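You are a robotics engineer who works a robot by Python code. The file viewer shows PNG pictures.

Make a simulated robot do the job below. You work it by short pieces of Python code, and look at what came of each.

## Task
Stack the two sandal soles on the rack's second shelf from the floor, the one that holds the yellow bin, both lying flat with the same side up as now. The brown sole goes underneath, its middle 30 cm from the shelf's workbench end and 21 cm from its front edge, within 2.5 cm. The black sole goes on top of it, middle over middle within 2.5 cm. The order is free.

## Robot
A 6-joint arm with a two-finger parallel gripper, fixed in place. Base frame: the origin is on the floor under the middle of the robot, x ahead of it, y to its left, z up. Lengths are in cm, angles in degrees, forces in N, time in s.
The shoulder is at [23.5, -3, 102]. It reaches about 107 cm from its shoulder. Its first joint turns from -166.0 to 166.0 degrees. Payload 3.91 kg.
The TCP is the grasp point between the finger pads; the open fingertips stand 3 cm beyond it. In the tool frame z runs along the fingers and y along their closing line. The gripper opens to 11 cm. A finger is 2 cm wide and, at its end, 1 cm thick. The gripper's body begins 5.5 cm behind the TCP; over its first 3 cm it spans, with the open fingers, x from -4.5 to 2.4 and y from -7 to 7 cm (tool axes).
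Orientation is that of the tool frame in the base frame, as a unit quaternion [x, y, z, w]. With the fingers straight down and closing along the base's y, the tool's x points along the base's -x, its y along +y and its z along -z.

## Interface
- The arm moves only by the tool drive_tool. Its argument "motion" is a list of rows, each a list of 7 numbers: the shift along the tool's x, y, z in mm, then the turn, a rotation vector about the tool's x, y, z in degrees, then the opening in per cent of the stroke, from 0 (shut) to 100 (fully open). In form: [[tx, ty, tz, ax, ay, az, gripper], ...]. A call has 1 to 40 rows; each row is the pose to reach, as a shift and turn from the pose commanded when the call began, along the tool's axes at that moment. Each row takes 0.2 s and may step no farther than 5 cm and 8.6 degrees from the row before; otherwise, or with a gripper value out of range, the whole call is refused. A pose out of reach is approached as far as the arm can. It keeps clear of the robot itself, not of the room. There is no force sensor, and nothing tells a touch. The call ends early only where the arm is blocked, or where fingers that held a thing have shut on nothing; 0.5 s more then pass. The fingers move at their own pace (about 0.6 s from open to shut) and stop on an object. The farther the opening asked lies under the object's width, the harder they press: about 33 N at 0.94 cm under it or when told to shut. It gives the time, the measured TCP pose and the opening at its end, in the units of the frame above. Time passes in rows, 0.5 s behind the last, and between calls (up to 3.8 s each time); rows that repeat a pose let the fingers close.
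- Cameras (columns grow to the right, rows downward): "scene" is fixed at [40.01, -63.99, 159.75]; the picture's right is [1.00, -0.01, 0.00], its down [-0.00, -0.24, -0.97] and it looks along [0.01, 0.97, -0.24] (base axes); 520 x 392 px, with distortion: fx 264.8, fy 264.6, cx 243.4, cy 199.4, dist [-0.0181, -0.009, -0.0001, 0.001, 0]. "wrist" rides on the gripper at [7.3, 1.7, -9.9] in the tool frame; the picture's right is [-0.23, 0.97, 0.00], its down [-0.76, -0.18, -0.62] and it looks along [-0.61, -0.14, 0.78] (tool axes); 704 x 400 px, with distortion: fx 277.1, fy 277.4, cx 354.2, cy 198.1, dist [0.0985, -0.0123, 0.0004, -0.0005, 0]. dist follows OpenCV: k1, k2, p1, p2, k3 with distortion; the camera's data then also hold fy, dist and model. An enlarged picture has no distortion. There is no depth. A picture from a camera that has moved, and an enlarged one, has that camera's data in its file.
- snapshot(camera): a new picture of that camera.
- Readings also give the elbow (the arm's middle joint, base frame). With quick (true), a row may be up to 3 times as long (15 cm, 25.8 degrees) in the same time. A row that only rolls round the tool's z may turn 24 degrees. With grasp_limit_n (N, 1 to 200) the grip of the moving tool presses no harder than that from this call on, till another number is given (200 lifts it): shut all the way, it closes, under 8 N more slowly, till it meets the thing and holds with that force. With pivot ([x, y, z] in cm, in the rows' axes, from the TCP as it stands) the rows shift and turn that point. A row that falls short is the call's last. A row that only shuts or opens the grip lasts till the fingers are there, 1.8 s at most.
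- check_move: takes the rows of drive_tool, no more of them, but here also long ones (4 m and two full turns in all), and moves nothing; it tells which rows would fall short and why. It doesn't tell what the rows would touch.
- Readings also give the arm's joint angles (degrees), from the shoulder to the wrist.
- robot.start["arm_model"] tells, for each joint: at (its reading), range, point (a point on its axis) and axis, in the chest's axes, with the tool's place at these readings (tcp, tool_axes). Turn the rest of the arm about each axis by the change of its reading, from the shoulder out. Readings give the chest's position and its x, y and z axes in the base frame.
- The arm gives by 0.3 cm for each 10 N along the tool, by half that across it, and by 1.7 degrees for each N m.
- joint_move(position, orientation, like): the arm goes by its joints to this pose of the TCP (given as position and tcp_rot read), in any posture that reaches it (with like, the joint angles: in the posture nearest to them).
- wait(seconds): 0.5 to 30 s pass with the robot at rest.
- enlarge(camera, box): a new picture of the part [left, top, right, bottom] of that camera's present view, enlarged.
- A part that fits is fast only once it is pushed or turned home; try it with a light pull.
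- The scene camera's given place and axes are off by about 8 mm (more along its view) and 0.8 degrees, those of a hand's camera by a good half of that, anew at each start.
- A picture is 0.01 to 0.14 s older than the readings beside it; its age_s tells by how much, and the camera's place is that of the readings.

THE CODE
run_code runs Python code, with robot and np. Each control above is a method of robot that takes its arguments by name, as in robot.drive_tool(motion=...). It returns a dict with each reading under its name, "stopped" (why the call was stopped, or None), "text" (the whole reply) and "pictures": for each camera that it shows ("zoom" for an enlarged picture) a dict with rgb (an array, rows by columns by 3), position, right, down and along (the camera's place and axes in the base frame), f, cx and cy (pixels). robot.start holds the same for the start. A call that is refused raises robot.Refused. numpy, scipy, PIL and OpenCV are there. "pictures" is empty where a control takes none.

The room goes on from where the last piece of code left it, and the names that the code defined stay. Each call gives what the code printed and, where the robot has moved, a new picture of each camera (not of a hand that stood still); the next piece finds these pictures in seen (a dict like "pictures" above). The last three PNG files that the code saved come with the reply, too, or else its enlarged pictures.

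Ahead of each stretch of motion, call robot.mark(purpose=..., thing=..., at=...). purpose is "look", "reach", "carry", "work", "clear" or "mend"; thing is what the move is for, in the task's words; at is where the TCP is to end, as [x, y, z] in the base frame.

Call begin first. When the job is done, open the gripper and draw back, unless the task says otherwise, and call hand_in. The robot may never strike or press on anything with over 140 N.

Request:
begin()

```text
The code runs in /workdir/runs/start0.
time_s: 0.0
position: [38.38, 29.31, 109.46]
tcp_rot: [-0.002, 1.0, 0.001, 0.0]
width: 10.98
joint angles: [-65.2, -12.2, 0.0, 127.9, 0.1, 64.3, 65.0]
elbow: [21.61, -7.56, 144.67]
chest position: [23.54, 0.11, 101.92]
chest axes: [[1.0, 0.0004, -0.0001], [-0.0004, 1.0, 0.0], [0.0001, 0.0, 1.0]]
at 0 s; pictures: scene, wrist
```

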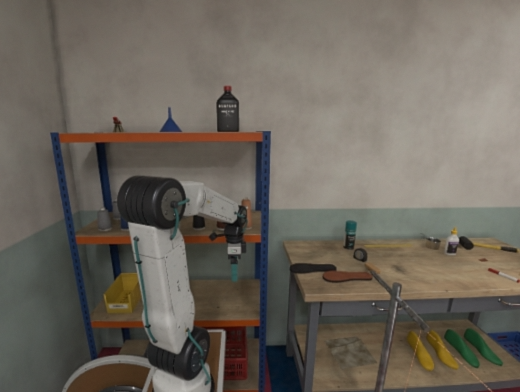

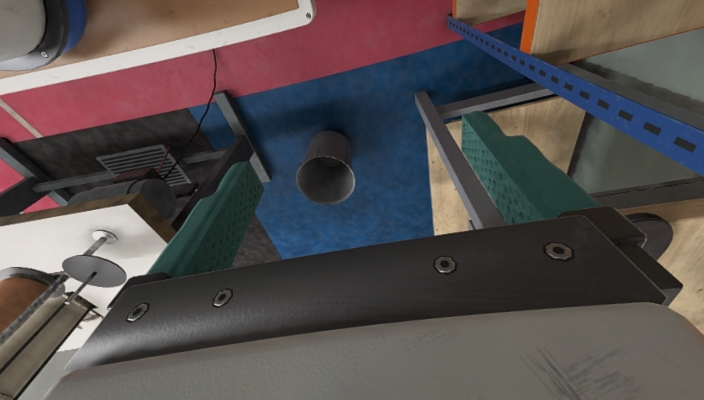

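```python
import json
s=robot.start
for k,v in s.items():
    if k=='pictures':
        for c,p in v.items():
            print(c,{kk:(vv if kk!='rgb' else vv.shape) for kk,vv in p.items()})
    else: print(k,v)
r=robot.enlarge(camera='scene',box=[270,220,400,318])
print(r['text'])
print({kk:(vv if kk!='rgb' else vv.shape) for kk,vv in r['pictures']['zoom'].items()})
z_soles=r['pictures']['zoom']
r=robot.enlarge(camera='scene',box=[40,190,300,392])
z_rack=r['pictures']['zoom']
r=robot.enlarge(camera='scene',box=[260,196,520,392])
z_bench=r['pictures']['zoom']
```

```text
stopped None
text time_s: 0.0
position: [38.38, 29.31, 109.46]
tcp_rot: [-0.002, 1.0, 0.001, 0.0]
width: 10.98
joint angles: [-65.2, -12.2, 0.0, 127.9, 0.1, 64.3, 65.0]
elbow: [21.61, -7.56, 144.67]
chest position: [23.54, 0.11, 101.92]
chest axes: [[1.0, 0.0004, -0.0001], [-0.0004, 1.0, 0.0], [0.0001, 0.0, 1.0]]
time_s 0.0
position [38.38, 29.31, 109.46]
tcp_rot [-0.002, 1.0, 0.001, 0.0]
width 10.98
joint angles [-65.2, -12.2, 0.0, 127.9, 0.1, 64.3, 65.0]
elbow [21.61, -7.56, 144.67]
chest position [23.54, 0.11, 101.92]
chest axes [[1.0, 0.0004, -0.0001], [-0.0004, 1.0, 0.0], [0.0001, 0.0, 1.0]]
scene {'position': array([ 40.01, -63.99, 159.75]), 'right': array([ 0.9999, -0.0139,  0.    ]), 'down': array([-0.0033, -0.2379, -0.9713]), 'along': array([ 0.0135,  0.9712, -0.2379]), 'f': 264.8, 'cx': 243.4, 'cy': 199.4, 'fy': 264.6, 'dist': array([-0.0181, -0.009 , -0.0001,  0.001 ,  0.    ]), 'model': 'radial', 'age_s': 0.12, 'rgb': (392, 520, 3)}
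wrist {'position': array([ 30.94,  31.01, 119.28]), 'right': array([0.2248, 0.9744, 0.0028]), 'down': array([ 0.7624, -0.1777,  0.6222]), 'along': array([ 0.6068, -0.1378, -0.7829]), 'f': 277.1, 'cx': 354.2, 'cy': 198.1, 'fy': 277.4, 'dist': array([ 0.0985, -0.0123,  0.0004, -0.0005,  0.    ]), 'model': 'radial', 'age_s': 0.035, 'rgb': (400, 704, 3)}
arm_model {'at': [-65.2, -12.24, 0.0, 127.91, 0.09, 64.25, 65.03], 'range': [[-164.0, 164.0], [-84.0, 118.0], [0.0, 0.0], [2.0, 147.0], [-164.0, 164.0], [-115.0, 115.0], [-172.0, 172.0]], 'point': [[-0.01, -3.0, -14.99], [-0.01, -3.0, 0.01], [-1.16, -5.49, 12.62], [-2.14, -7.61, 42.91], [3.82, 5.28, 40.68], [14.87, 29.2, 28.01], [14.87, 29.22, 21.01]], 'axis': [[0.0001, 0.0, -1.0], [-0.9078, 0.4194, -0.0001], [0.0, 0.0, 0.0], [-0.9078, 0.4194, -0.0001], [0.378, 0.8182, -0.4332], [-0.9075, 0.42, 0.0013], [-0.0007, 0.0018, -1.0]], 'slides': [False, False, False, False, False, False, False], 'tcp': [14.86, 29.24, 7.51], 'tool_axes': [[-1.0, -0.0024, 0.0007], [-0.0024, 1.0, 0.0018], [-0.0007, 0.0018, -1.0]]}
3.93 times; it has an f, cx and cy of its own
{'position': array([ 40.01, -63.99, 159.75]), 'right': array([ 0.9999, -0.0139,  0.    ]), 'down': array([-0.0033, -0.2379, -0.9713]), 'along': array([ 0.0135,  0.9712, -0.2379]), 'f': 1041.9, 'cx': -104.0, 'cy': -81.1, 'age_s': 0.12, 'rgb': (392, 520, 3)}
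at 0 s; pictures: 002_zoom.png, 003_zoom.png, 004_zoom.png
```

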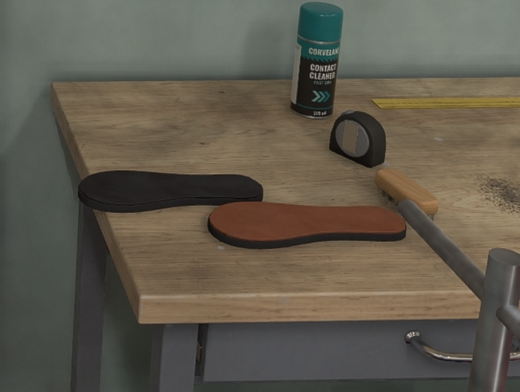

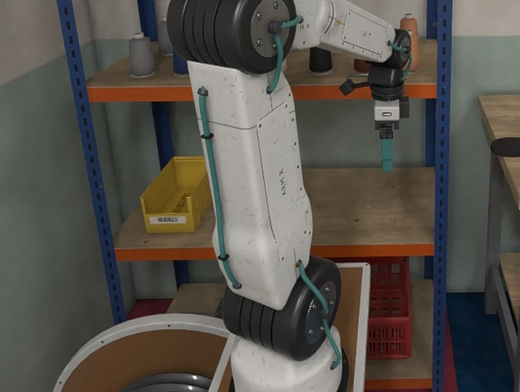

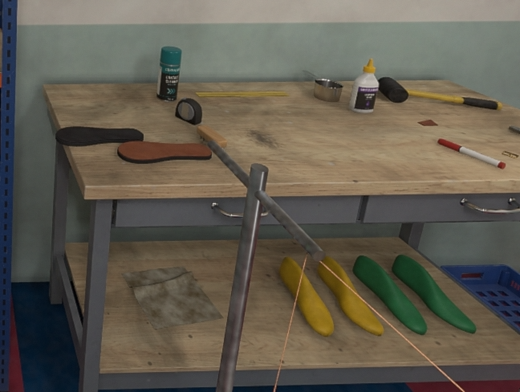

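```python
from PIL import Image
import cv2
from scipy.spatial.transform import Rotation as Rot
S0=robot.start['pictures']['scene']; W0=robot.start['pictures']['wrist']
def save(p,name,k=2):
    im=Image.fromarray(p['rgb'] if isinstance(p,dict) else p)
    im=im.resize((im.width*k,im.height*k),Image.LANCZOS); im.save(name)
def zoom(cam,box,name=None,k=2):
    p=robot.enlarge(camera=cam,box=box)['pictures']['zoom']
    if name: save(p,name,k)
    return p
def ray(p,u,v):
    if 'dist' in p:
        K=np.array([[p['f'],0,p['cx']],[0,p.get('fy',p['f']),p['cy']],[0,0,1]])
        x,y=cv2.undistortPointsIter(np.array([[[u,v]]],float),K,np.array(p['dist']),None,None,(3,100,1e-9))[0,0]
    else:
        x=(u-p['cx'])/p['f'];y=(v-p['cy'])/p['f']
    d=x*p['right']+y*p['down']+p['along']
    return np.array(p['position'],float),d/np.linalg.norm(d)
def onplane(p,u,v,val,ax=2):
    o,d=ray(p,u,v);return o+d*(val-o[ax])/d[ax]
def proj(p,P):
    P=np.atleast_2d(np.array(P,float))-p['position']
    c=np.stack([P@p['right'],P@p['down'],P@p['along']],1)
    K=np.array([[p['f'],0,p['cx']],[0,p.get('fy',p['f']),p['cy']],[0,0,1]])
    uv,_=cv2.projectPoints(c,np.zeros(3),np.zeros(3),K,np.array(p.get('dist',np.zeros(5)),float))
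    return uv[:,0]
def tri(*obs):
    A=np.zeros((3,3));b=np.zeros(3);rs=[ray(*o) for o in obs]
    for o,d in rs:
        M=np.eye(3)-np.outer(d,d);A+=M;b+=M@o
    P=np.linalg.solve(A,b)
    return P,[round(float(np.linalg.norm(np.cross(P-o,d))),2) for o,d in rs]
np.set_printoptions(precision=2,suppress=True)
save(W0,'w0.png'); save(S0,'s0.png',3)
wz=zoom('wrist',[400,0,704,300],'wz.png')
```

```text
at 0 s; pictures: w0.png, s0.png, wz.png
```

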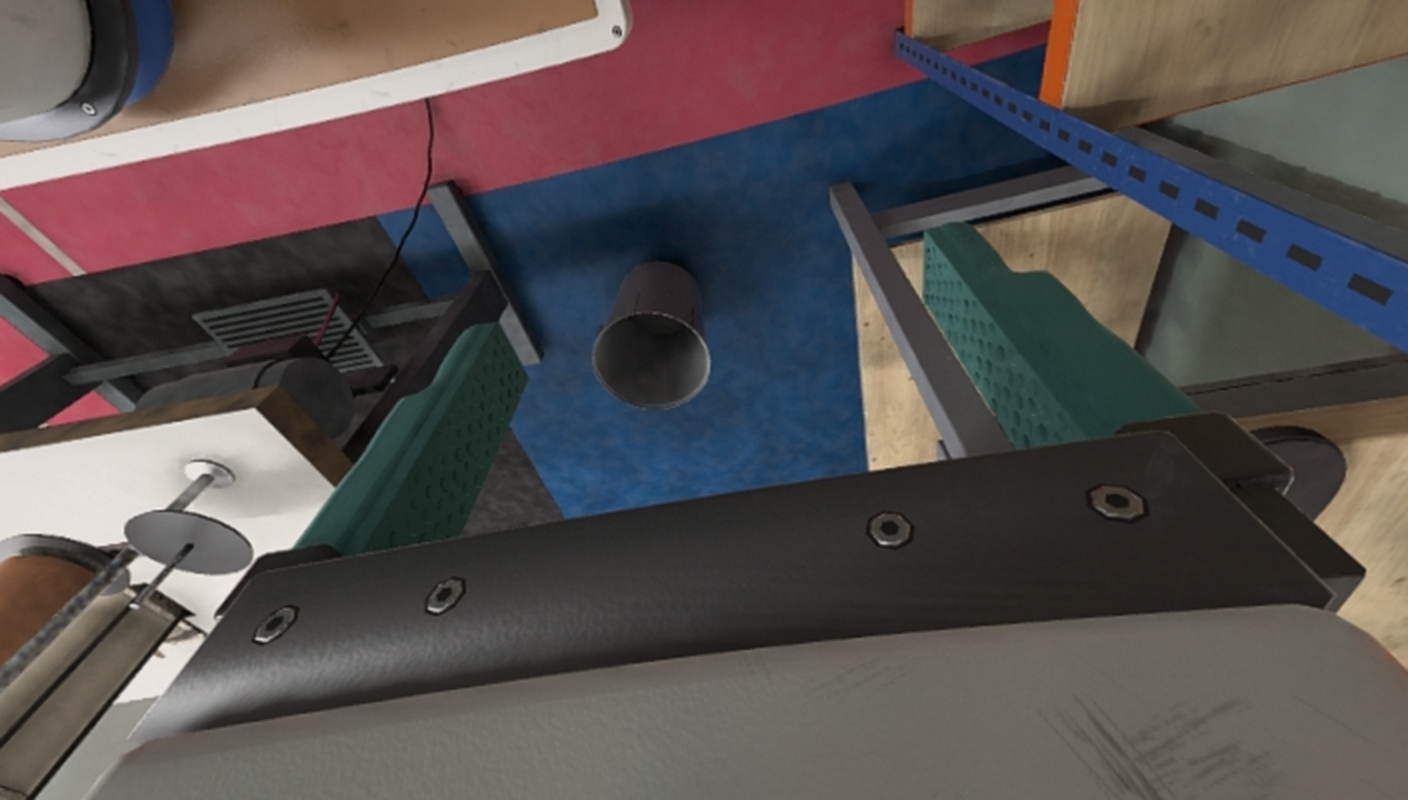

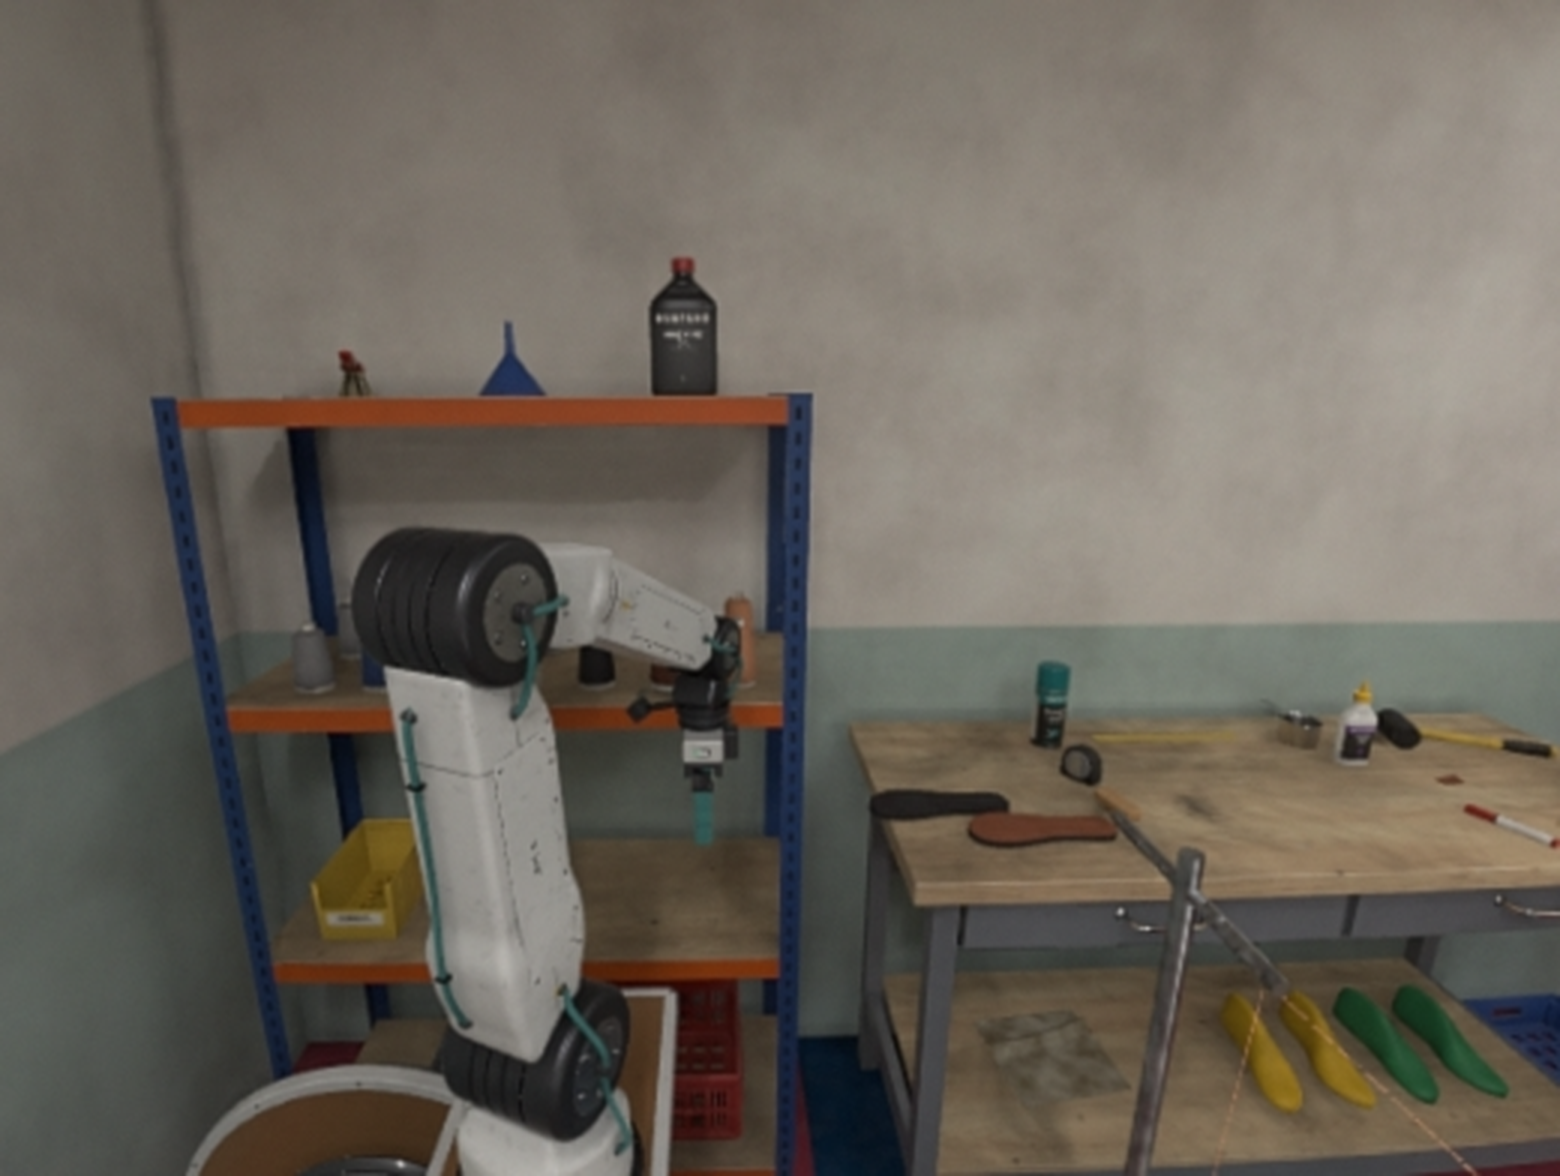

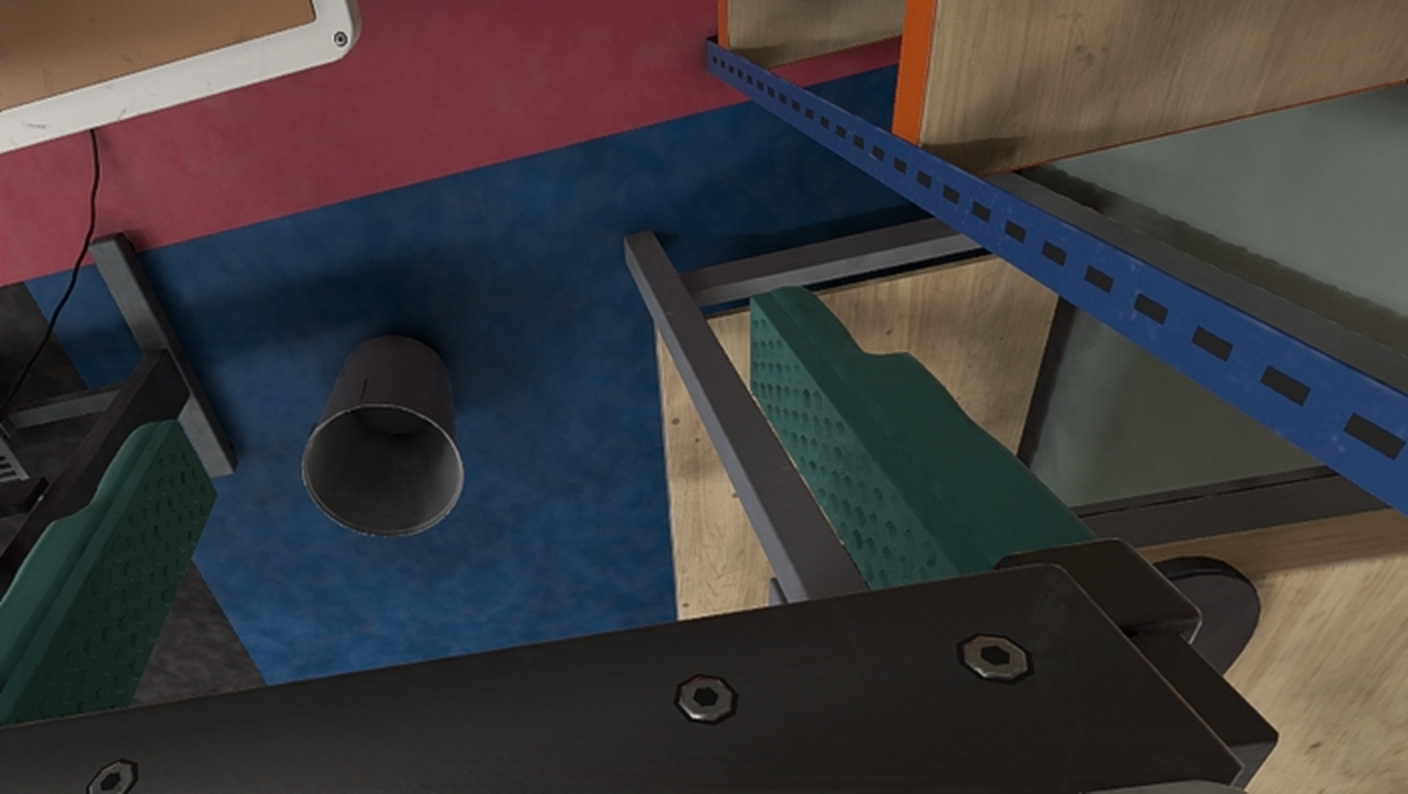

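```python
def s3(u,v): return (S0,(u+.5)/3-.5,(v+.5)/3-.5)
def w2(u,v): return (W0,(u+.5)/2-.5,(v+.5)/2-.5)
print('shelf corner',tri(s3(780,961),w2(1063,108)))
print('post foot',onplane(*w2(897,32),0),onplane(*w2(897,57),0))
print('bench leg foot',onplane(*w2(830,187),0),onplane(*w2(851,183),0))
print('bench back leg foot',onplane(*s3(860,1068),0), 'wall',onplane(*s3(830,1037),0))
print('black tip',tri(s3(870,802),w2(1275,430)))
for z in (70,75,80,85,90,95):
    print(z,'shelf front (wrist)',onplane(*w2(1063,105),z),onplane(*w2(1080,2),z),'end',onplane(*w2(1130,128),z),onplane(*w2(1405,54),z))
    print('   scene front',onplane(*s3(780,961),z),onplane(*s3(275,964),z),'back',onplane(*s3(778,838),z))
    print('   bench scene',onplane(*s3(916,885),z),onplane(*s3(850,726),z),onplane(*s3(1558,870),z),'wrist',onplane(*w2(1406,427),z),onplane(*w2(1345,442),z))
```

```text
shelf corner (array([50.45, 59.66, 61.71]), [0.12, 0.12])
post foot [51.3  60.55  0.  ] [55.01 60.58  0.  ]
bench leg foot [74.69 47.21  0.  ] [74.93 51.48  0.  ]
bench back leg foot [74.18 97.93  0.  ] wall [ 68.07 108.12   0.  ]
black tip (array([65.69, 62.31, 90.74]), [1.29, 1.29])
70 shelf front (wrist) [47.32 55.45 70.  ] [40.89 55.32 70.  ] end [50.39 60.63 70.  ] [50.19 77.17 70.  ]
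   scene front [49.67 49.29 70.  ] [-34.19  48.84  70.  ] back [52.09 88.02 70.  ]
   bench scene [77.43 70.46 70.  ] [ 77.12 148.56  70.  ] [208.26  70.52  70.  ] wrist [90.13 94.3  70.  ] [91.36 89.62 70.  ]
75 shelf front (wrist) [45.66 52.97 75.  ] [39.88 52.85 75.  ] end [48.41 57.62 75.  ] [48.23 72.49 75.  ]
   scene front [49.13 42.98 75.  ] [-30.06  42.56  75.  ] back [51.42 79.55 75.  ]
   bench scene [75.35 62.97 75.  ] [ 75.05 136.72  75.  ] [198.89  63.02  75.  ] wrist [84.12 87.88 75.  ] [85.23 83.67 75.  ]
80 shelf front (wrist) [44.   50.49 80.  ] [38.87 50.39 80.  ] end [46.44 54.62 80.  ] [46.28 67.8  80.  ]
   scene front [48.59 36.67 80.  ] [-25.92  36.27  80.  ] back [50.74 71.08 80.  ]
   bench scene [73.26 55.48 80.  ] [ 72.98 124.88  80.  ] [189.52  55.53  80.  ] wrist [78.12 81.46 80.  ] [79.1  77.72 80.  ]
85 shelf front (wrist) [42.34 48.01 85.  ] [37.86 47.92 85.  ] end [44.47 51.61 85.  ] [44.33 63.12 85.  ]
   scene front [48.06 30.36 85.  ] [-21.79  29.99  85.  ] back [50.07 62.61 85.  ]
   bench scene [71.18 47.99 85.  ] [ 70.92 113.04  85.  ] [180.14  48.04  85.  ] wrist [72.11 75.03 85.  ] [72.97 71.78 85.  ]
90 shelf front (wrist) [40.67 45.53 90.  ] [36.85 45.45 90.  ] end [42.49 48.61 90.  ] [42.38 58.44 90.  ]
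   scene front [47.52 24.05 90.  ] [-17.66  23.7   90.  ] back [49.4  54.14 90.  ]
   bench scene [69.09 40.5  90.  ] [ 68.85 101.2   90.  ] [170.77  40.54  90.  ] wrist [66.11 68.61 90.  ] [66.84 65.83 90.  ]
95 shelf front (wrist) [39.01 43.05 95.  ] [35.84 42.99 95.  ] end [40.52 45.6  95.  ] [40.42 53.75 95.  ]
   scene front [46.98 17.74 95.  ] [-13.52  17.41  95.  ] back [48.73 45.68 95.  ]
   bench scene [67.01 33.01 95.  ] [66.78 89.36 95.  ] [161.4   33.05  95.  ] wrist [60.1  62.19 95.  ] [60.71 59.89 95.  ]
at 0 s; pictures: none, as the robot has not moved
```

```python
zb=zoom('scene',[315,250,380,299],'zb.png')
zk=zoom('scene',[280,245,345,294],'zk.png')
wk=zoom('wrist',[604,170,704,280],'wk.png')
for p in (zb,zk,wk): print(p['f'],p['cx'],p['cy'],p['rgb'].shape)
print('shelf3',onplane(*s3(780,706),59.7,1),onplane(*s3(780,726),59.7,1),'top',onplane(*s3(780,397),59.7,1),'post',onplane(*s3(800,961),59.7,1),onplane(*s3(811,397),59.7,1), onplane(*s3(255,964),59.7,1))
```

```text
2083.9 -563.6 -399.6 (392, 520, 3)
2095.5 -288.7 -361.3 (392, 520, 3)
1068.6 -628.9 102.0 (397, 704, 3)
shelf3 [ 49.83  59.7  111.16] [ 49.88  59.7  107.59] top [ 49.1   59.7  160.92] post [54.19 59.7  61.71] [ 53.79  59.7  160.93] [-45.03  59.7   61.33]
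at 0 s; pictures: zb.png, zk.png, wk.png
```

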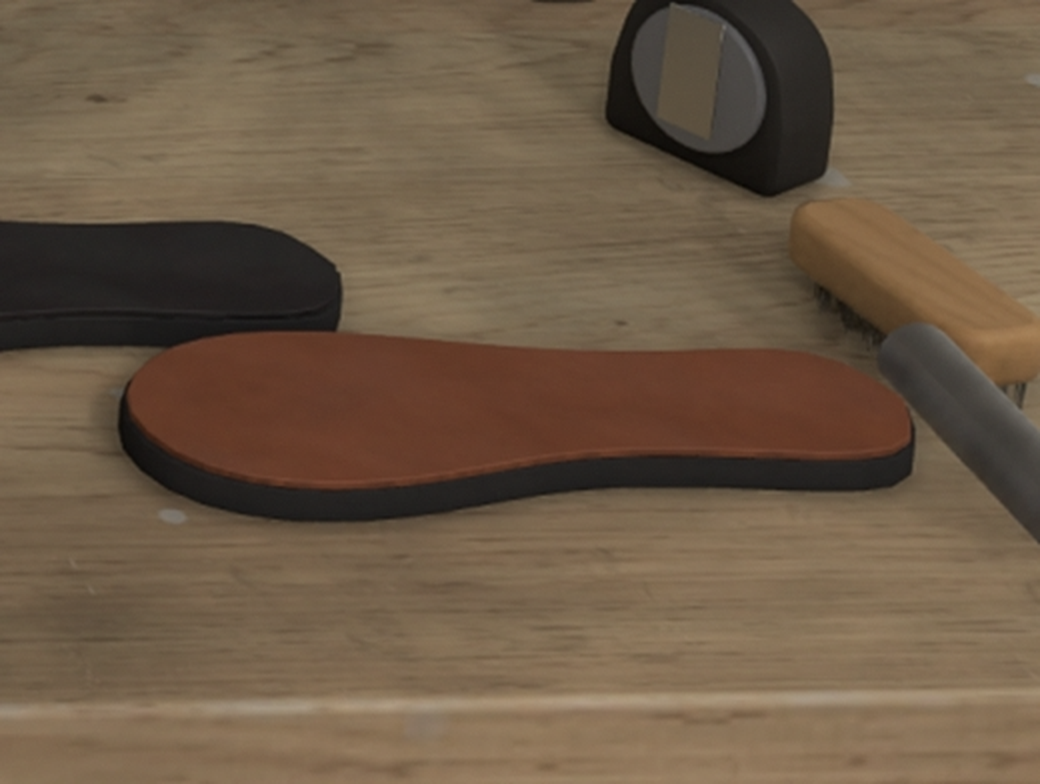

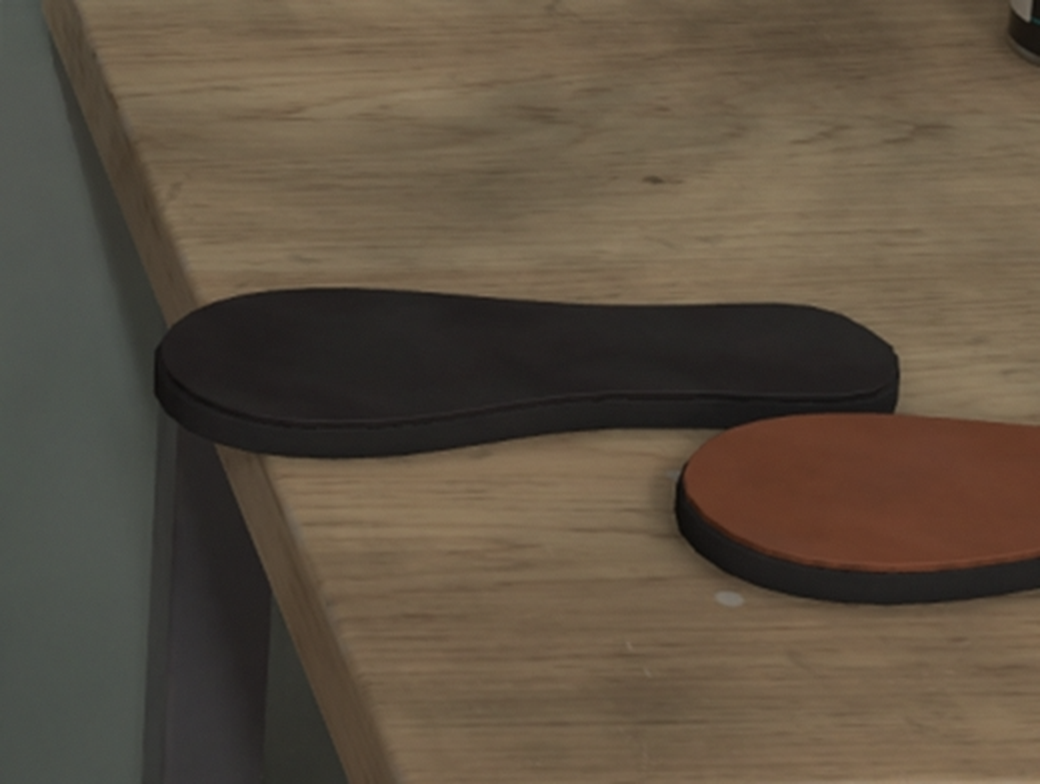

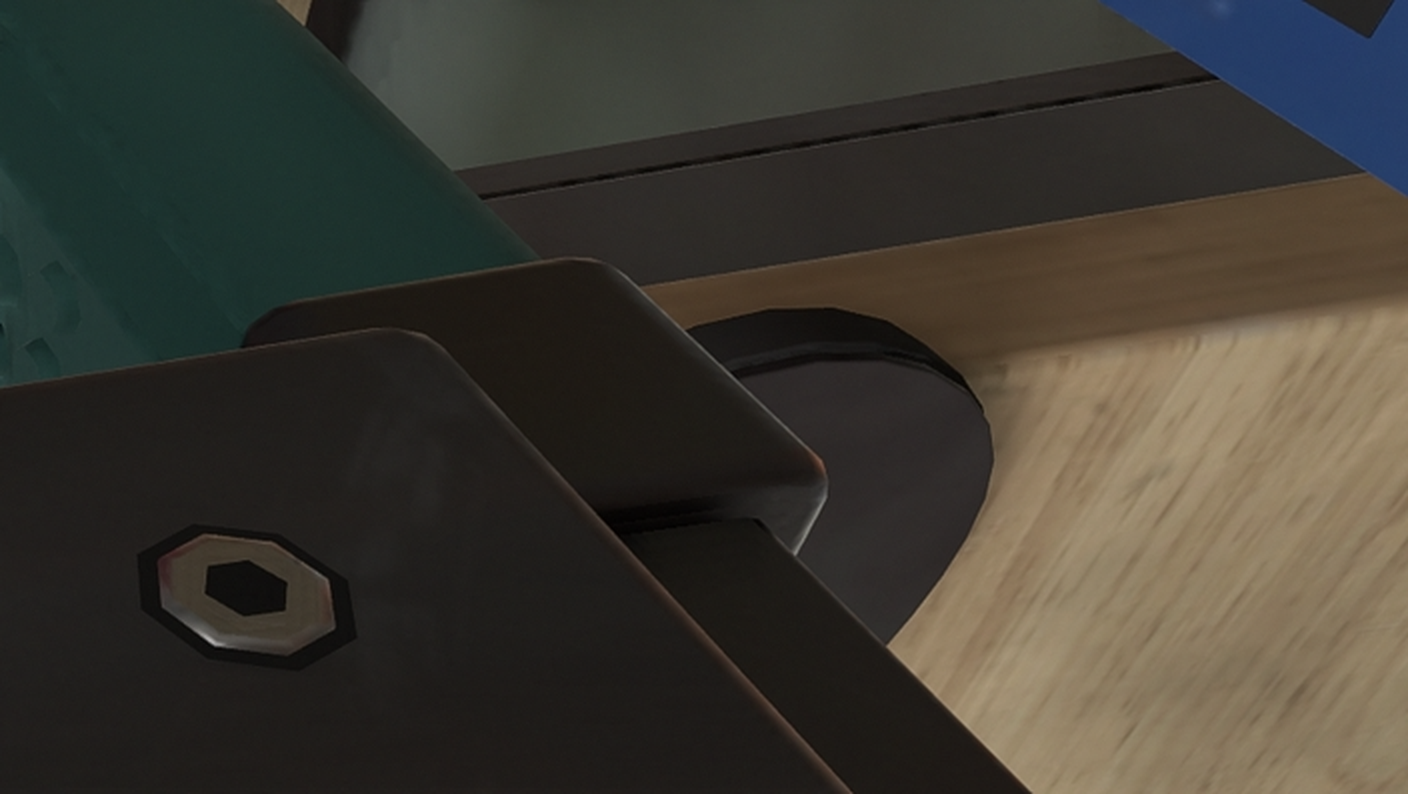

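```python
def h(p,u,v,k=2): return (p,(u+.5)/k-.5,(v+.5)/k-.5)
br=[(128,395),(150,362),(200,338),(270,331),(350,333),(450,342),(550,349),(650,351),(780,349),(840,365),(890,392),(912,425),(900,448),(850,458),(750,457),(650,454),(570,458),(480,473),(400,485),(330,489),(250,482),(180,458),(140,428)]
bk=[(160,350),(190,315),(250,293),(330,288),(420,292),(520,300),(620,305),(720,305),(800,304),(850,320),(893,348),(897,375),(860,395),(780,398),(650,394),(560,398),(470,412),(400,421),(320,424),(240,413),(180,385)]
for z in (88,89,90):
    B=np.array([onplane(*h(zb,*q),z) for q in br]);K=np.array([onplane(*h(zk,*q),z) for q in bk])
    print(z,B.min(0),B.max(0),K.min(0),K.max(0))
    print('  wrist black',np.array([onplane(*h(wk,*q),z)[:2] for q in [(740,372),(830,350),(920,362),(975,400),(992,460),(960,550),(890,640)]]).tolist())
print(np.array([onplane(*h(zb,*q),89) for q in br]))
print(np.array([onplane(*h(zk,*q),89) for q in bk]))
P=onplane(*h(zb,330,485),89);print(P,onplane(*h(zb,330,520),P[1],1))
for z in (86,87,88): print(z,onplane(*h(wk,1000,362),z),onplane(*h(wk,1400,297),z),onplane(*h(zk,265,460),z),onplane(*h(zk,85,30),z))
```

```text
88 [83.36 55.08 88.  ] [109.11  65.15  88.  ] [67.81 64.71 88.  ] [93.66 74.47 88.  ]
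  wrist black [[68.42527007375335, 63.46035218419125], [68.17447514697344, 65.00102975246674], [68.94332728973714, 66.8739164733854], [70.36526468020602, 68.37432192941576], [72.37071920176544, 69.4229704632084], [75.28911779488783, 69.88577686697349], [78.24625665764434, 69.55312388844692]]
89 [82.75 53.42 89.  ] [108.15  63.35  89.  ] [67.43 62.92 89.  ] [92.92 72.54 89.  ]
  wrist black [[67.22689187446457, 62.42293683303424], [66.98411468831061, 63.91436000334696], [67.72838715899107, 65.72737182909559], [69.10486619298716, 67.17981035878226], [71.04620771833304, 68.19493432308025], [73.87130712369576, 68.64294512570197], [76.73390829902401, 68.32092683318966]]
90 [82.15 51.76 90.  ] [107.19  61.55  90.  ] [67.04 61.12 90.  ] [92.17 70.61 90.  ]
  wrist black [[66.02851367517577, 61.38552148187722], [65.79375422964777, 62.82769025422718], [66.513447028245, 64.58082718480578], [67.8444677057683, 65.98529878814877], [69.72169623490065, 66.96689818295211], [72.45349645250369, 67.40011338443043], [75.22155994040367, 67.0887297779324]]
[[ 83.    59.24  89.  ]
 [ 84.39  61.35  89.  ]
 [ 86.57  62.92  89.  ]
 [ 89.09  63.35  89.  ]
 [ 91.75  63.18  89.  ]
 [ 94.91  62.53  89.  ]
 [ 98.09  62.02  89.  ]
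 [101.39  61.84  89.  ]
 [105.81  61.91  89.  ]
 [107.33  60.84  89.  ]
 [108.15  59.08  89.  ]
 [107.86  57.    89.  ]
 [106.78  55.61  89.  ]
 [104.89  55.03  89.  ]
 [101.72  55.13  89.  ]
 [ 98.6   55.36  89.  ]
 [ 95.94  55.15  89.  ]
 [ 92.71  54.3   89.  ]
 [ 89.91  53.63  89.  ]
 [ 87.61  53.42  89.  ]
 [ 85.22  53.87  89.  ]
 [ 83.46  55.32  89.  ]
 [ 82.75  57.17  89.  ]]
[[67.43 68.08 89.  ]
 [68.95 70.6  89.  ]
 [71.41 72.2  89.  ]
 [74.35 72.54 89.  ]
 [77.49 72.2  89.  ]
 [80.9  71.55 89.  ]
 [84.35 71.13 89.  ]
 [87.89 71.08 89.  ]
 [90.75 71.11 89.  ]
 [92.12 69.91 89.  ]
 [92.92 67.87 89.  ]
 [92.38 65.97 89.  ]
 [90.63 64.61 89.  ]
 [87.84 64.45 89.  ]
 [83.51 64.78 89.  ]
 [80.38 64.55 89.  ]
 [77.08 63.65 89.  ]
 [74.58 63.08 89.  ]
 [71.85 62.92 89.  ]
 [69.32 63.69 89.  ]
 [67.65 65.62 89.  ]]
[87.69 53.66 89.  ] [87.8  53.66 87.76]
86 [71.76 70.83 86.  ] [71.6  78.16 86.  ] [70.76 65.87 86.  ] [ 70.57 101.74  86.  ]
87 [70.53 69.63 87.  ] [70.38 76.74 87.  ] [70.34 64.11 87.  ] [70.16 99.49 87.  ]
88 [69.31 68.43 88.  ] [69.15 75.32 88.  ] [69.93 62.35 88.  ] [69.74 97.25 88.  ]
at 0 s; pictures: none, as the robot has not moved
```

```python
zg=zoom('scene',[185,205,291,285],'zg.png')
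zs=zoom('scene',[185,262,291,342],'zs.png')
ws=zoom('wrist',[430,0,620,108],'ws.png')
p0=np.array(robot.start['position']);R0=Rot.from_quat(robot.start['tcp_rot']).as_matrix()
for q in [(1,-5.5,3),(-1,-5.5,3),(1,-6.5,3),(-1,-6.5,3),(7.3,1.7,-9.9),(0,0,-20.5)]:
    print(q,(proj(zg,p0+R0@np.array(q))+.5)*2-.5,(proj(W0,p0+R0@np.array(q))+.5)*2-.5 if q[2]>0 else '')
for q in [(1,5.5,3),(-1,5.5,3),(1,6.5,3)]: print(q,(proj(W0,p0+R0@np.array(q))+.5)*2-.5)
for z in (72,76,80): print('stand base',onplane(*w2(208,472),z))
for y in (-15,-10,-5,0): print(onplane(*s3(1190,852),y,1))
```

```text
(1, -5.5, 3) [[472.86 759.66]] [[498.35 329.8 ]]
(-1, -5.5, 3) [[525.55 759.15]] [[530.94 387.91]]
(1, -6.5, 3) [[472.32 774.19]] [[462.97 336.87]]
(-1, -6.5, 3) [[525.54 773.67]] [[498.28 394.15]]
(7.3, 1.7, -9.9) [[313.6  368.64]] 
(0, 0, -20.5) [[496.4  124.33]] 
(1, 5.5, 3) [[924.67 238.14]]
(-1, 5.5, 3) [[923.41 310.77]]
(1, 6.5, 3) [[970.23 227.68]]
stand base [ 65.29 -34.98  72.  ]
stand base [ 62.39 -29.4   76.  ]
stand base [ 59.48 -23.81  80.  ]
[ 72.86 -15.   129.36]
[ 76.21 -10.   126.26]
[ 79.56  -5.   123.16]
[ 82.92   0.   120.06]
at 0 s; pictures: zg.png, zs.png, ws.png
```

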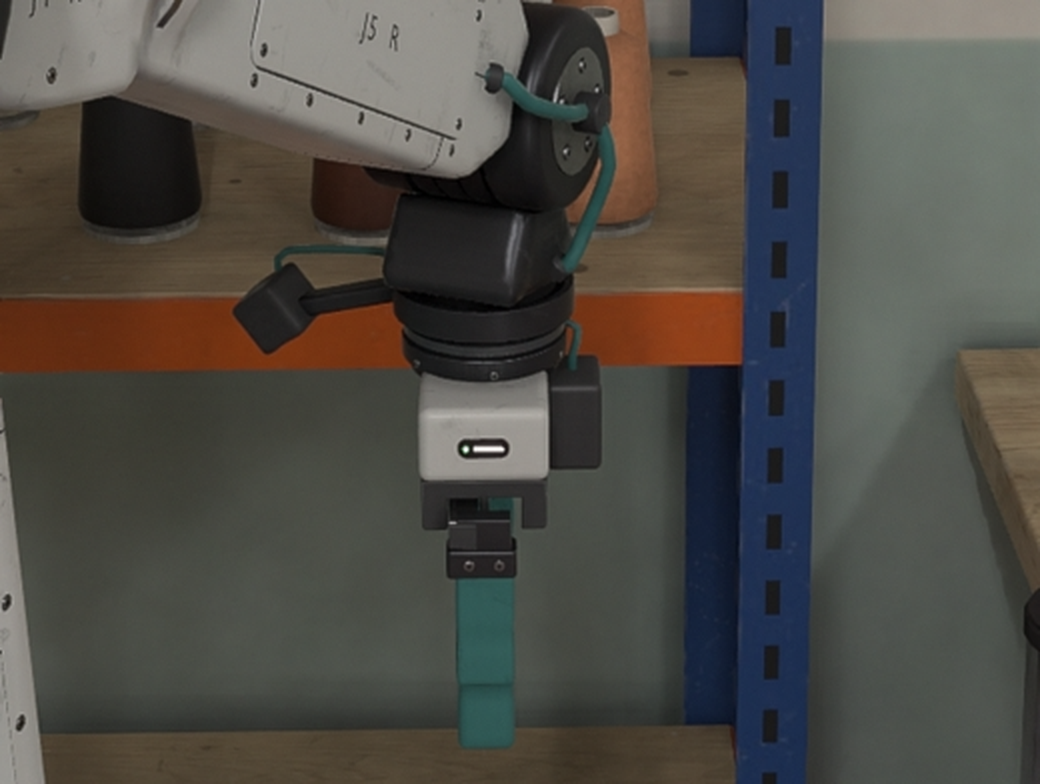

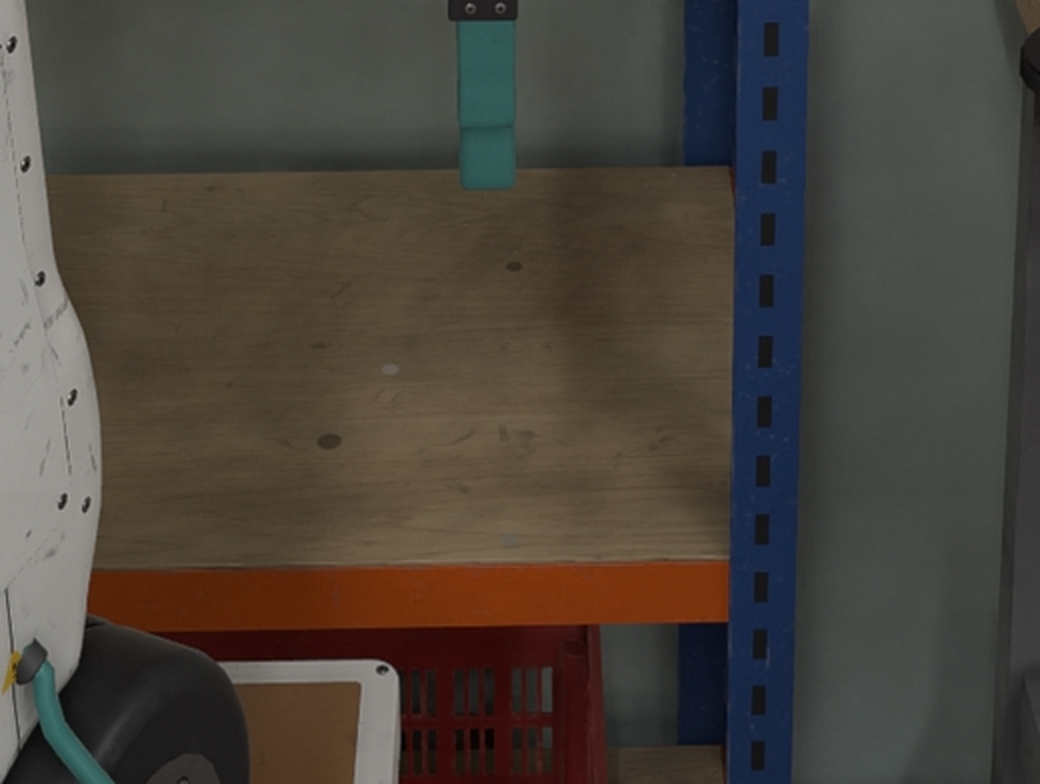

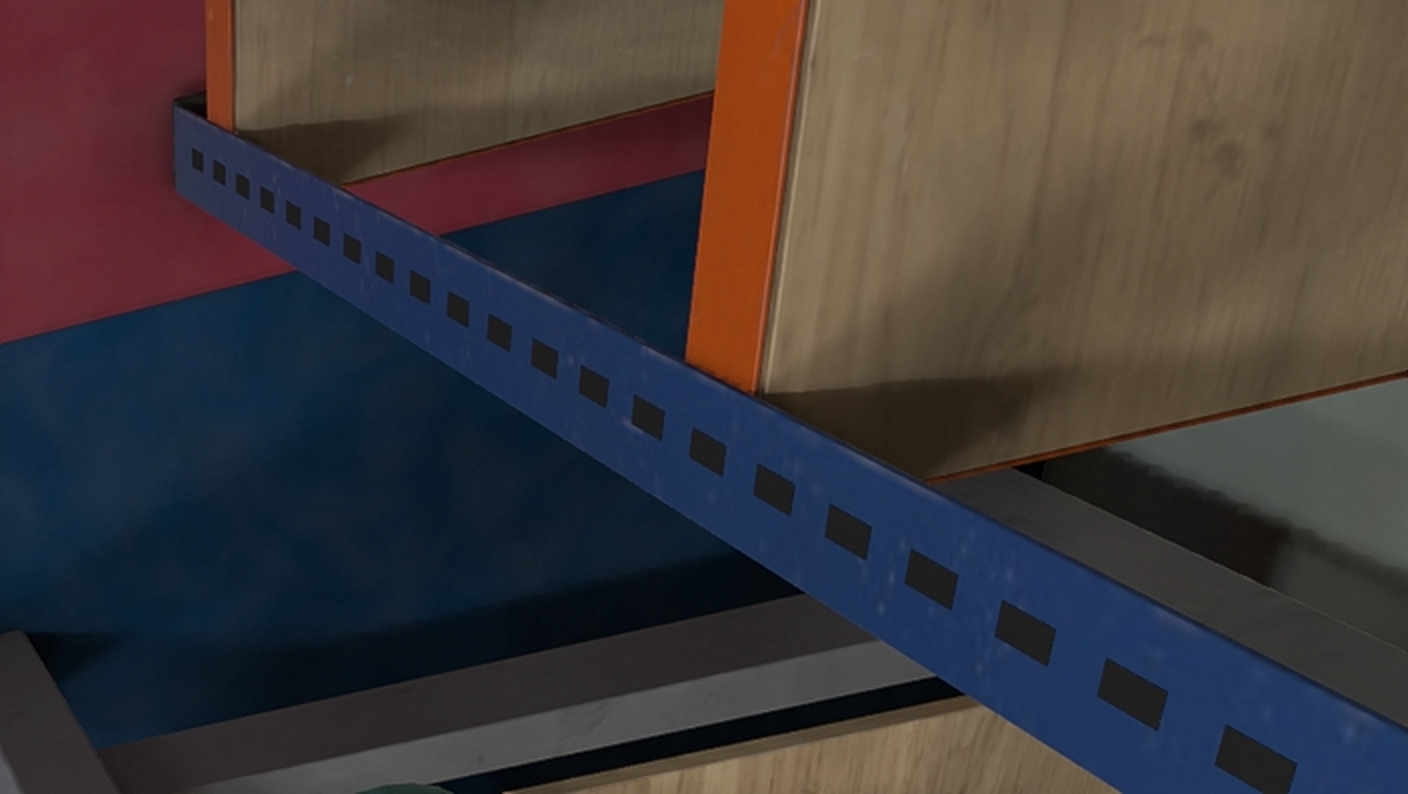

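```python
from scipy.optimize import least_squares
from scipy.spatial.transform import Slerp
AM=robot.start['arm_model'];CH=np.array(robot.start['chest position']);CA=np.array(robot.start['chest axes']).T
JI=[0,1,3,4,5,6]
def fk(q):
    R=np.eye(3);t=np.zeros(3);pts={}
    for j in JI:
        a=np.array(AM['axis'][j]);a/=np.linalg.norm(a);p=np.array(AM['point'][j])
        pts[j]=CH+CA@(R@p+t)
        Rj=Rot.from_rotvec(a*np.radians(q[j]-AM['at'][j])).as_matrix()
        t=t+R@(p-Rj@p);R=R@Rj
    return CH+CA@(R@np.array(AM['tcp'])+t),CA@R@np.array(AM['tool_axes']).T,pts
def ik(p,R,q0):
    def f(x):
        q=np.zeros(7);q[JI]=x;P,Q,_=fk(q)
        return np.r_[P-p,20*Rot.from_matrix(Q@R.T).as_rotvec()]
    s=least_squares(f,np.array(q0,float)[JI]);q=np.zeros(7);q[JI]=s.x
    return q,np.linalg.norm(s.fun)
RD=np.array([[-1,0,0],[0,1,0],[0,0,-1.]])
def ori(yaw,tilt): return Rot.from_euler('z',yaw,degrees=True).as_matrix()@Rot.from_euler('y',-tilt,degrees=True).as_matrix()@RD
def corr(p,c):
    q=dict(p);M=np.stack([p['right'],p['down'],p['along']],1)
    q['position']=p['position']+M@c[3:];M=M@Rot.from_rotvec(np.radians(c[:3])).as_matrix()
    q['right'],q['down'],q['along']=M.T;return q
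def isS(p): return np.linalg.norm(p['position']-S0['position'])<.1
known=[(h(zg,459,748),p0+R0@[1,-6.5,3]),(h(zg,513,748),p0+R0@[-1,-6.5,3])]
def f(c): return np.r_[np.concatenate([(proj(corr(o[0],c),P)[0]-o[1:])/o[0]['f']/0.001 for o,P in known]),c[:3]/.5,c[3:]/.5]
cS=least_squares(f,np.zeros(6)).x;cW=np.zeros(6);print(cS)
def C(o): return (corr(o[0],cS if isS(o[0]) else cW),o[1],o[2])
print('shelf corner',tri(C(h(zs,728,563)),C(h(ws,753,393))))
print('deck screw',tri(C(h(zs,383,669)),C(w2(616,31))))
for z in (86,87,88): print(z,onplane(*h(wk,1000,362),z),onplane(*C(h(zk,265,460)),z),onplane(*C(s3(916,885)),z))
B=np.array([onplane(*C(h(zb,*q)),88.7) for q in br]);K=np.array([onplane(*C(h(zk,*q)),88.7) for q in bk]);print(B.min(0),B.max(0),K.min(0),K.max(0))
q0=robot.start['joint angles']
for nm,p,y,t in [('hover',[82,53,104],0,35),('br',[97,56,90.5],0,35),('br',[97,56,90.5],0,30),('bk',[82,65.5,90.5],0,25),('bk',[82,65.5,90.5],0,30),('pl',[24,83,65],90,35),('pl',[24,83,65],90,25),('pl',[25,82,65],60,35),('via',[48,40,95],40,35),('via',[28,55,76],80,35)]:
    q,e=ik(np.array(p),ori(y,t),q0);print(nm,q,round(e,2),fk(q)[2][3],fk(q)[2][5])
```

```text
[-0.4   0.19 -0.08  0.12  0.22 -0.06]
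shelf corner (array([51.09, 60.38, 59.56]), [0.11, 0.11])
deck screw (array([33.78, 25.38, 82.76]), [0.14, 0.14])
86 [71.76 70.83 86.  ] [70.99 63.38 86.  ] [70.98 44.46 86.  ]
87 [70.53 69.63 87.  ] [70.57 61.64 87.  ] [70.57 42.98 87.  ]
88 [69.31 68.43 88.  ] [70.15 59.91 88.  ] [70.15 41.51 88.  ]
[82.99 51.69 88.7 ] [108.2   61.42  88.7 ] [67.79 60.97 88.7 ] [93.05 70.38 88.7 ]
hover [-50.09  40.54   0.    69.88 -34.55  50.91  67.91] 0.0 [ 43.47  20.97 131.92] [ 70.24  53.   120.79]
br [-43.64  72.47   0.    27.87 -28.44  56.27  54.76] 0.0 [ 54.1   26.28 110.94] [ 85.24  56.   107.29]
br [-42.94  80.35   0.    10.98 -21.7   66.98  47.63] 0.16 [ 55.06  26.47 105.07] [ 86.59  55.84 108.2 ]
bk [-53.92  68.99   0.    32.37 -22.15  65.01  60.98] 0.0 [ 48.03  30.76 113.49] [ 73.33  65.5  109.08]
bk [-54.79  66.41   0.    38.55 -28.2   59.88  65.92] 0.0 [ 47.19  30.67 115.35] [ 71.75  65.5  108.25]
pl [ -89.62   72.47    0.     65.46 -178.35   -7.07  178.07] 0.0 [ 23.8   39.36 110.94] [24.   71.25 81.8 ]
pl [-89.63  74.61   0.    57.53   0.36  22.86  -0.63] 0.0 [ 23.79  39.67 109.36] [23.99 74.33 83.58]
pl [-93.36  73.33   0.    63.47 -56.17  22.33  82.44] 0.0 [ 21.03  39.42 110.31] [19.12 71.81 81.79]
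via [-66.35   7.59   0.   136.12 -74.55  15.33  96.11] 0.0 [ 27.45   6.07 144.01] [ 39.    32.44 111.79]
via [-86.99  38.82   0.   124.66  12.63 -18.71  -6.23] 0.0 [ 25.11  27.25 132.84] [25.95 43.41 92.79]
at 0 s; pictures: none, as the robot has not moved
```

```python
from scipy.interpolate import CubicSpline, PchipInterpolator
ST=robot.start
def pose(): return np.array(ST['position'],float),Rot.from_quat(ST['tcp_rot']).as_matrix()
def rows_from(poses):
    p,R=pose();out=[]
    for P,Q,g in poses:
        out.append([*(10*R.T@(P-p)),*np.degrees(Rot.from_matrix(R.T@Q).as_rotvec()),float(np.clip(g,0,100))])
    return [[round(float(x),3) for x in r] for r in out]
def path(way,n):
    # way: rows of x,y,z,yaw,tilt,grip ; first is the present pose
    W=np.array(way,float);p,R=pose();W[0,:3]=p
    d=np.maximum(np.linalg.norm(np.diff(W[:,:3],axis=0),axis=1),.58*np.linalg.norm(np.diff(W[:,3:5],axis=0),axis=1));s=np.r_[0,np.cumsum(d)];s/=s[-1]
    sp=PchipInterpolator(s,W);t=np.arange(1,n+1)/n;u=(1-np.cos(np.pi*t))/2
    e=Rot.from_matrix(R@ori(W[0,3],W[0,4]).T).as_rotvec()
    return [(w[:3],Rot.from_rotvec(e*(1-k)).as_matrix()@ori(w[3],w[4]),w[5]) for w,k in zip(sp(u),u)]
def go(ps,**kw):
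    global ST
    ST=robot.drive_tool(motion=rows_from(ps),**kw);print(ST['text']);return ST
ps=path([[0,0,0,0,0,100],[78,52,104,0,35,100]],17)
q=q0
for P,Q,g in ps[::2]:
    q,e=ik(P,Q,q);print(P,q,fk(q)[2][5])
print(robot.check_move(motion=rows_from(ps))['text'])
robot.mark(purpose='reach',thing='brown sole',at=[97,56,90.5])
go(ps)
```

```text
[ 38.72  29.5  109.41] [-65.   -11.93   0.   127.66  -0.25  64.04  64.91] [ 38.61  29.46 129.91]
[ 41.35  31.01 109.05] [-63.49  -8.79   0.   125.35  -2.6   62.19  64.5 ] [ 40.41  30.96 129.53]
[ 46.25  33.82 108.38] [-61.09  -2.98   0.   120.73  -7.05  58.96  64.4 ] [ 43.77  33.77 128.72]
[ 52.77  37.55 107.48] [-58.52   4.69   0.   113.94 -13.14  55.28  65.34] [ 48.25  37.51 127.47]
[ 60.02  41.7  106.48] [-56.24  13.24   0.   105.42 -20.12  52.13  67.32] [ 53.3   41.67 125.85]
[ 67.02  45.71 105.51] [-54.42  21.66   0.    96.03 -26.89  50.14  69.63] [ 58.26  45.69 124.05]
[ 72.83  49.04 104.71] [-53.13  28.95   0.    87.11 -32.29  49.31  71.38] [ 62.44  49.03 122.39]
[ 76.66  51.23 104.18] [-52.35  34.01   0.    80.46 -35.62  49.19  72.23] [ 65.25  51.23 121.21]
[ 78.  52. 104.] [-52.09  35.84   0.    77.96 -36.71  49.24  72.44] [ 66.24  52.   120.79]
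every row is in reach
time_s: 3.9
position: [78.09, 51.85, 103.94]
tcp_rot: [-0.001, 0.954, -0.001, 0.299]
width: 10.98
joint angles: [-52.0, 35.9, 0.0, 77.9, -36.5, 49.3, 72.1]
elbow: [41.26, 19.62, 134.56]
joints allow a turn about the tool's z of: [100.0, -240.0]
chest position: [23.54, 0.11, 101.92]
chest axes: [[1.0, 0.0, -0.0001], [0.0, 1.0, -0.0001], [0.0001, 0.0001, 1.0]]
at 4 s; pictures: scene, wrist
```

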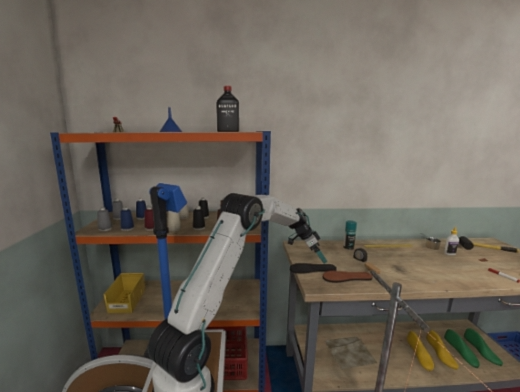

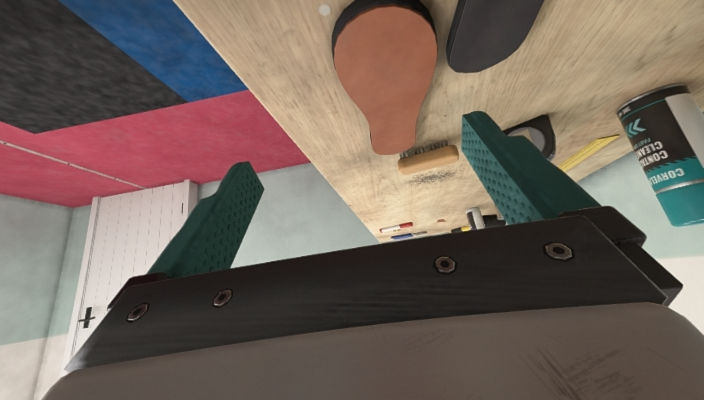

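```python
S1=seen['scene'];W1=seen['wrist'];p1,R1=pose()
w1=zoom('wrist',[260,0,570,176],'w1.png')
zg1=zoom('scene',[270,210,376,290],'zg1.png')
zm=zoom('scene',[50,175,340,392],'zm.png')
```

```text
at 4 s; pictures: w1.png, zg1.png, zm.png
```

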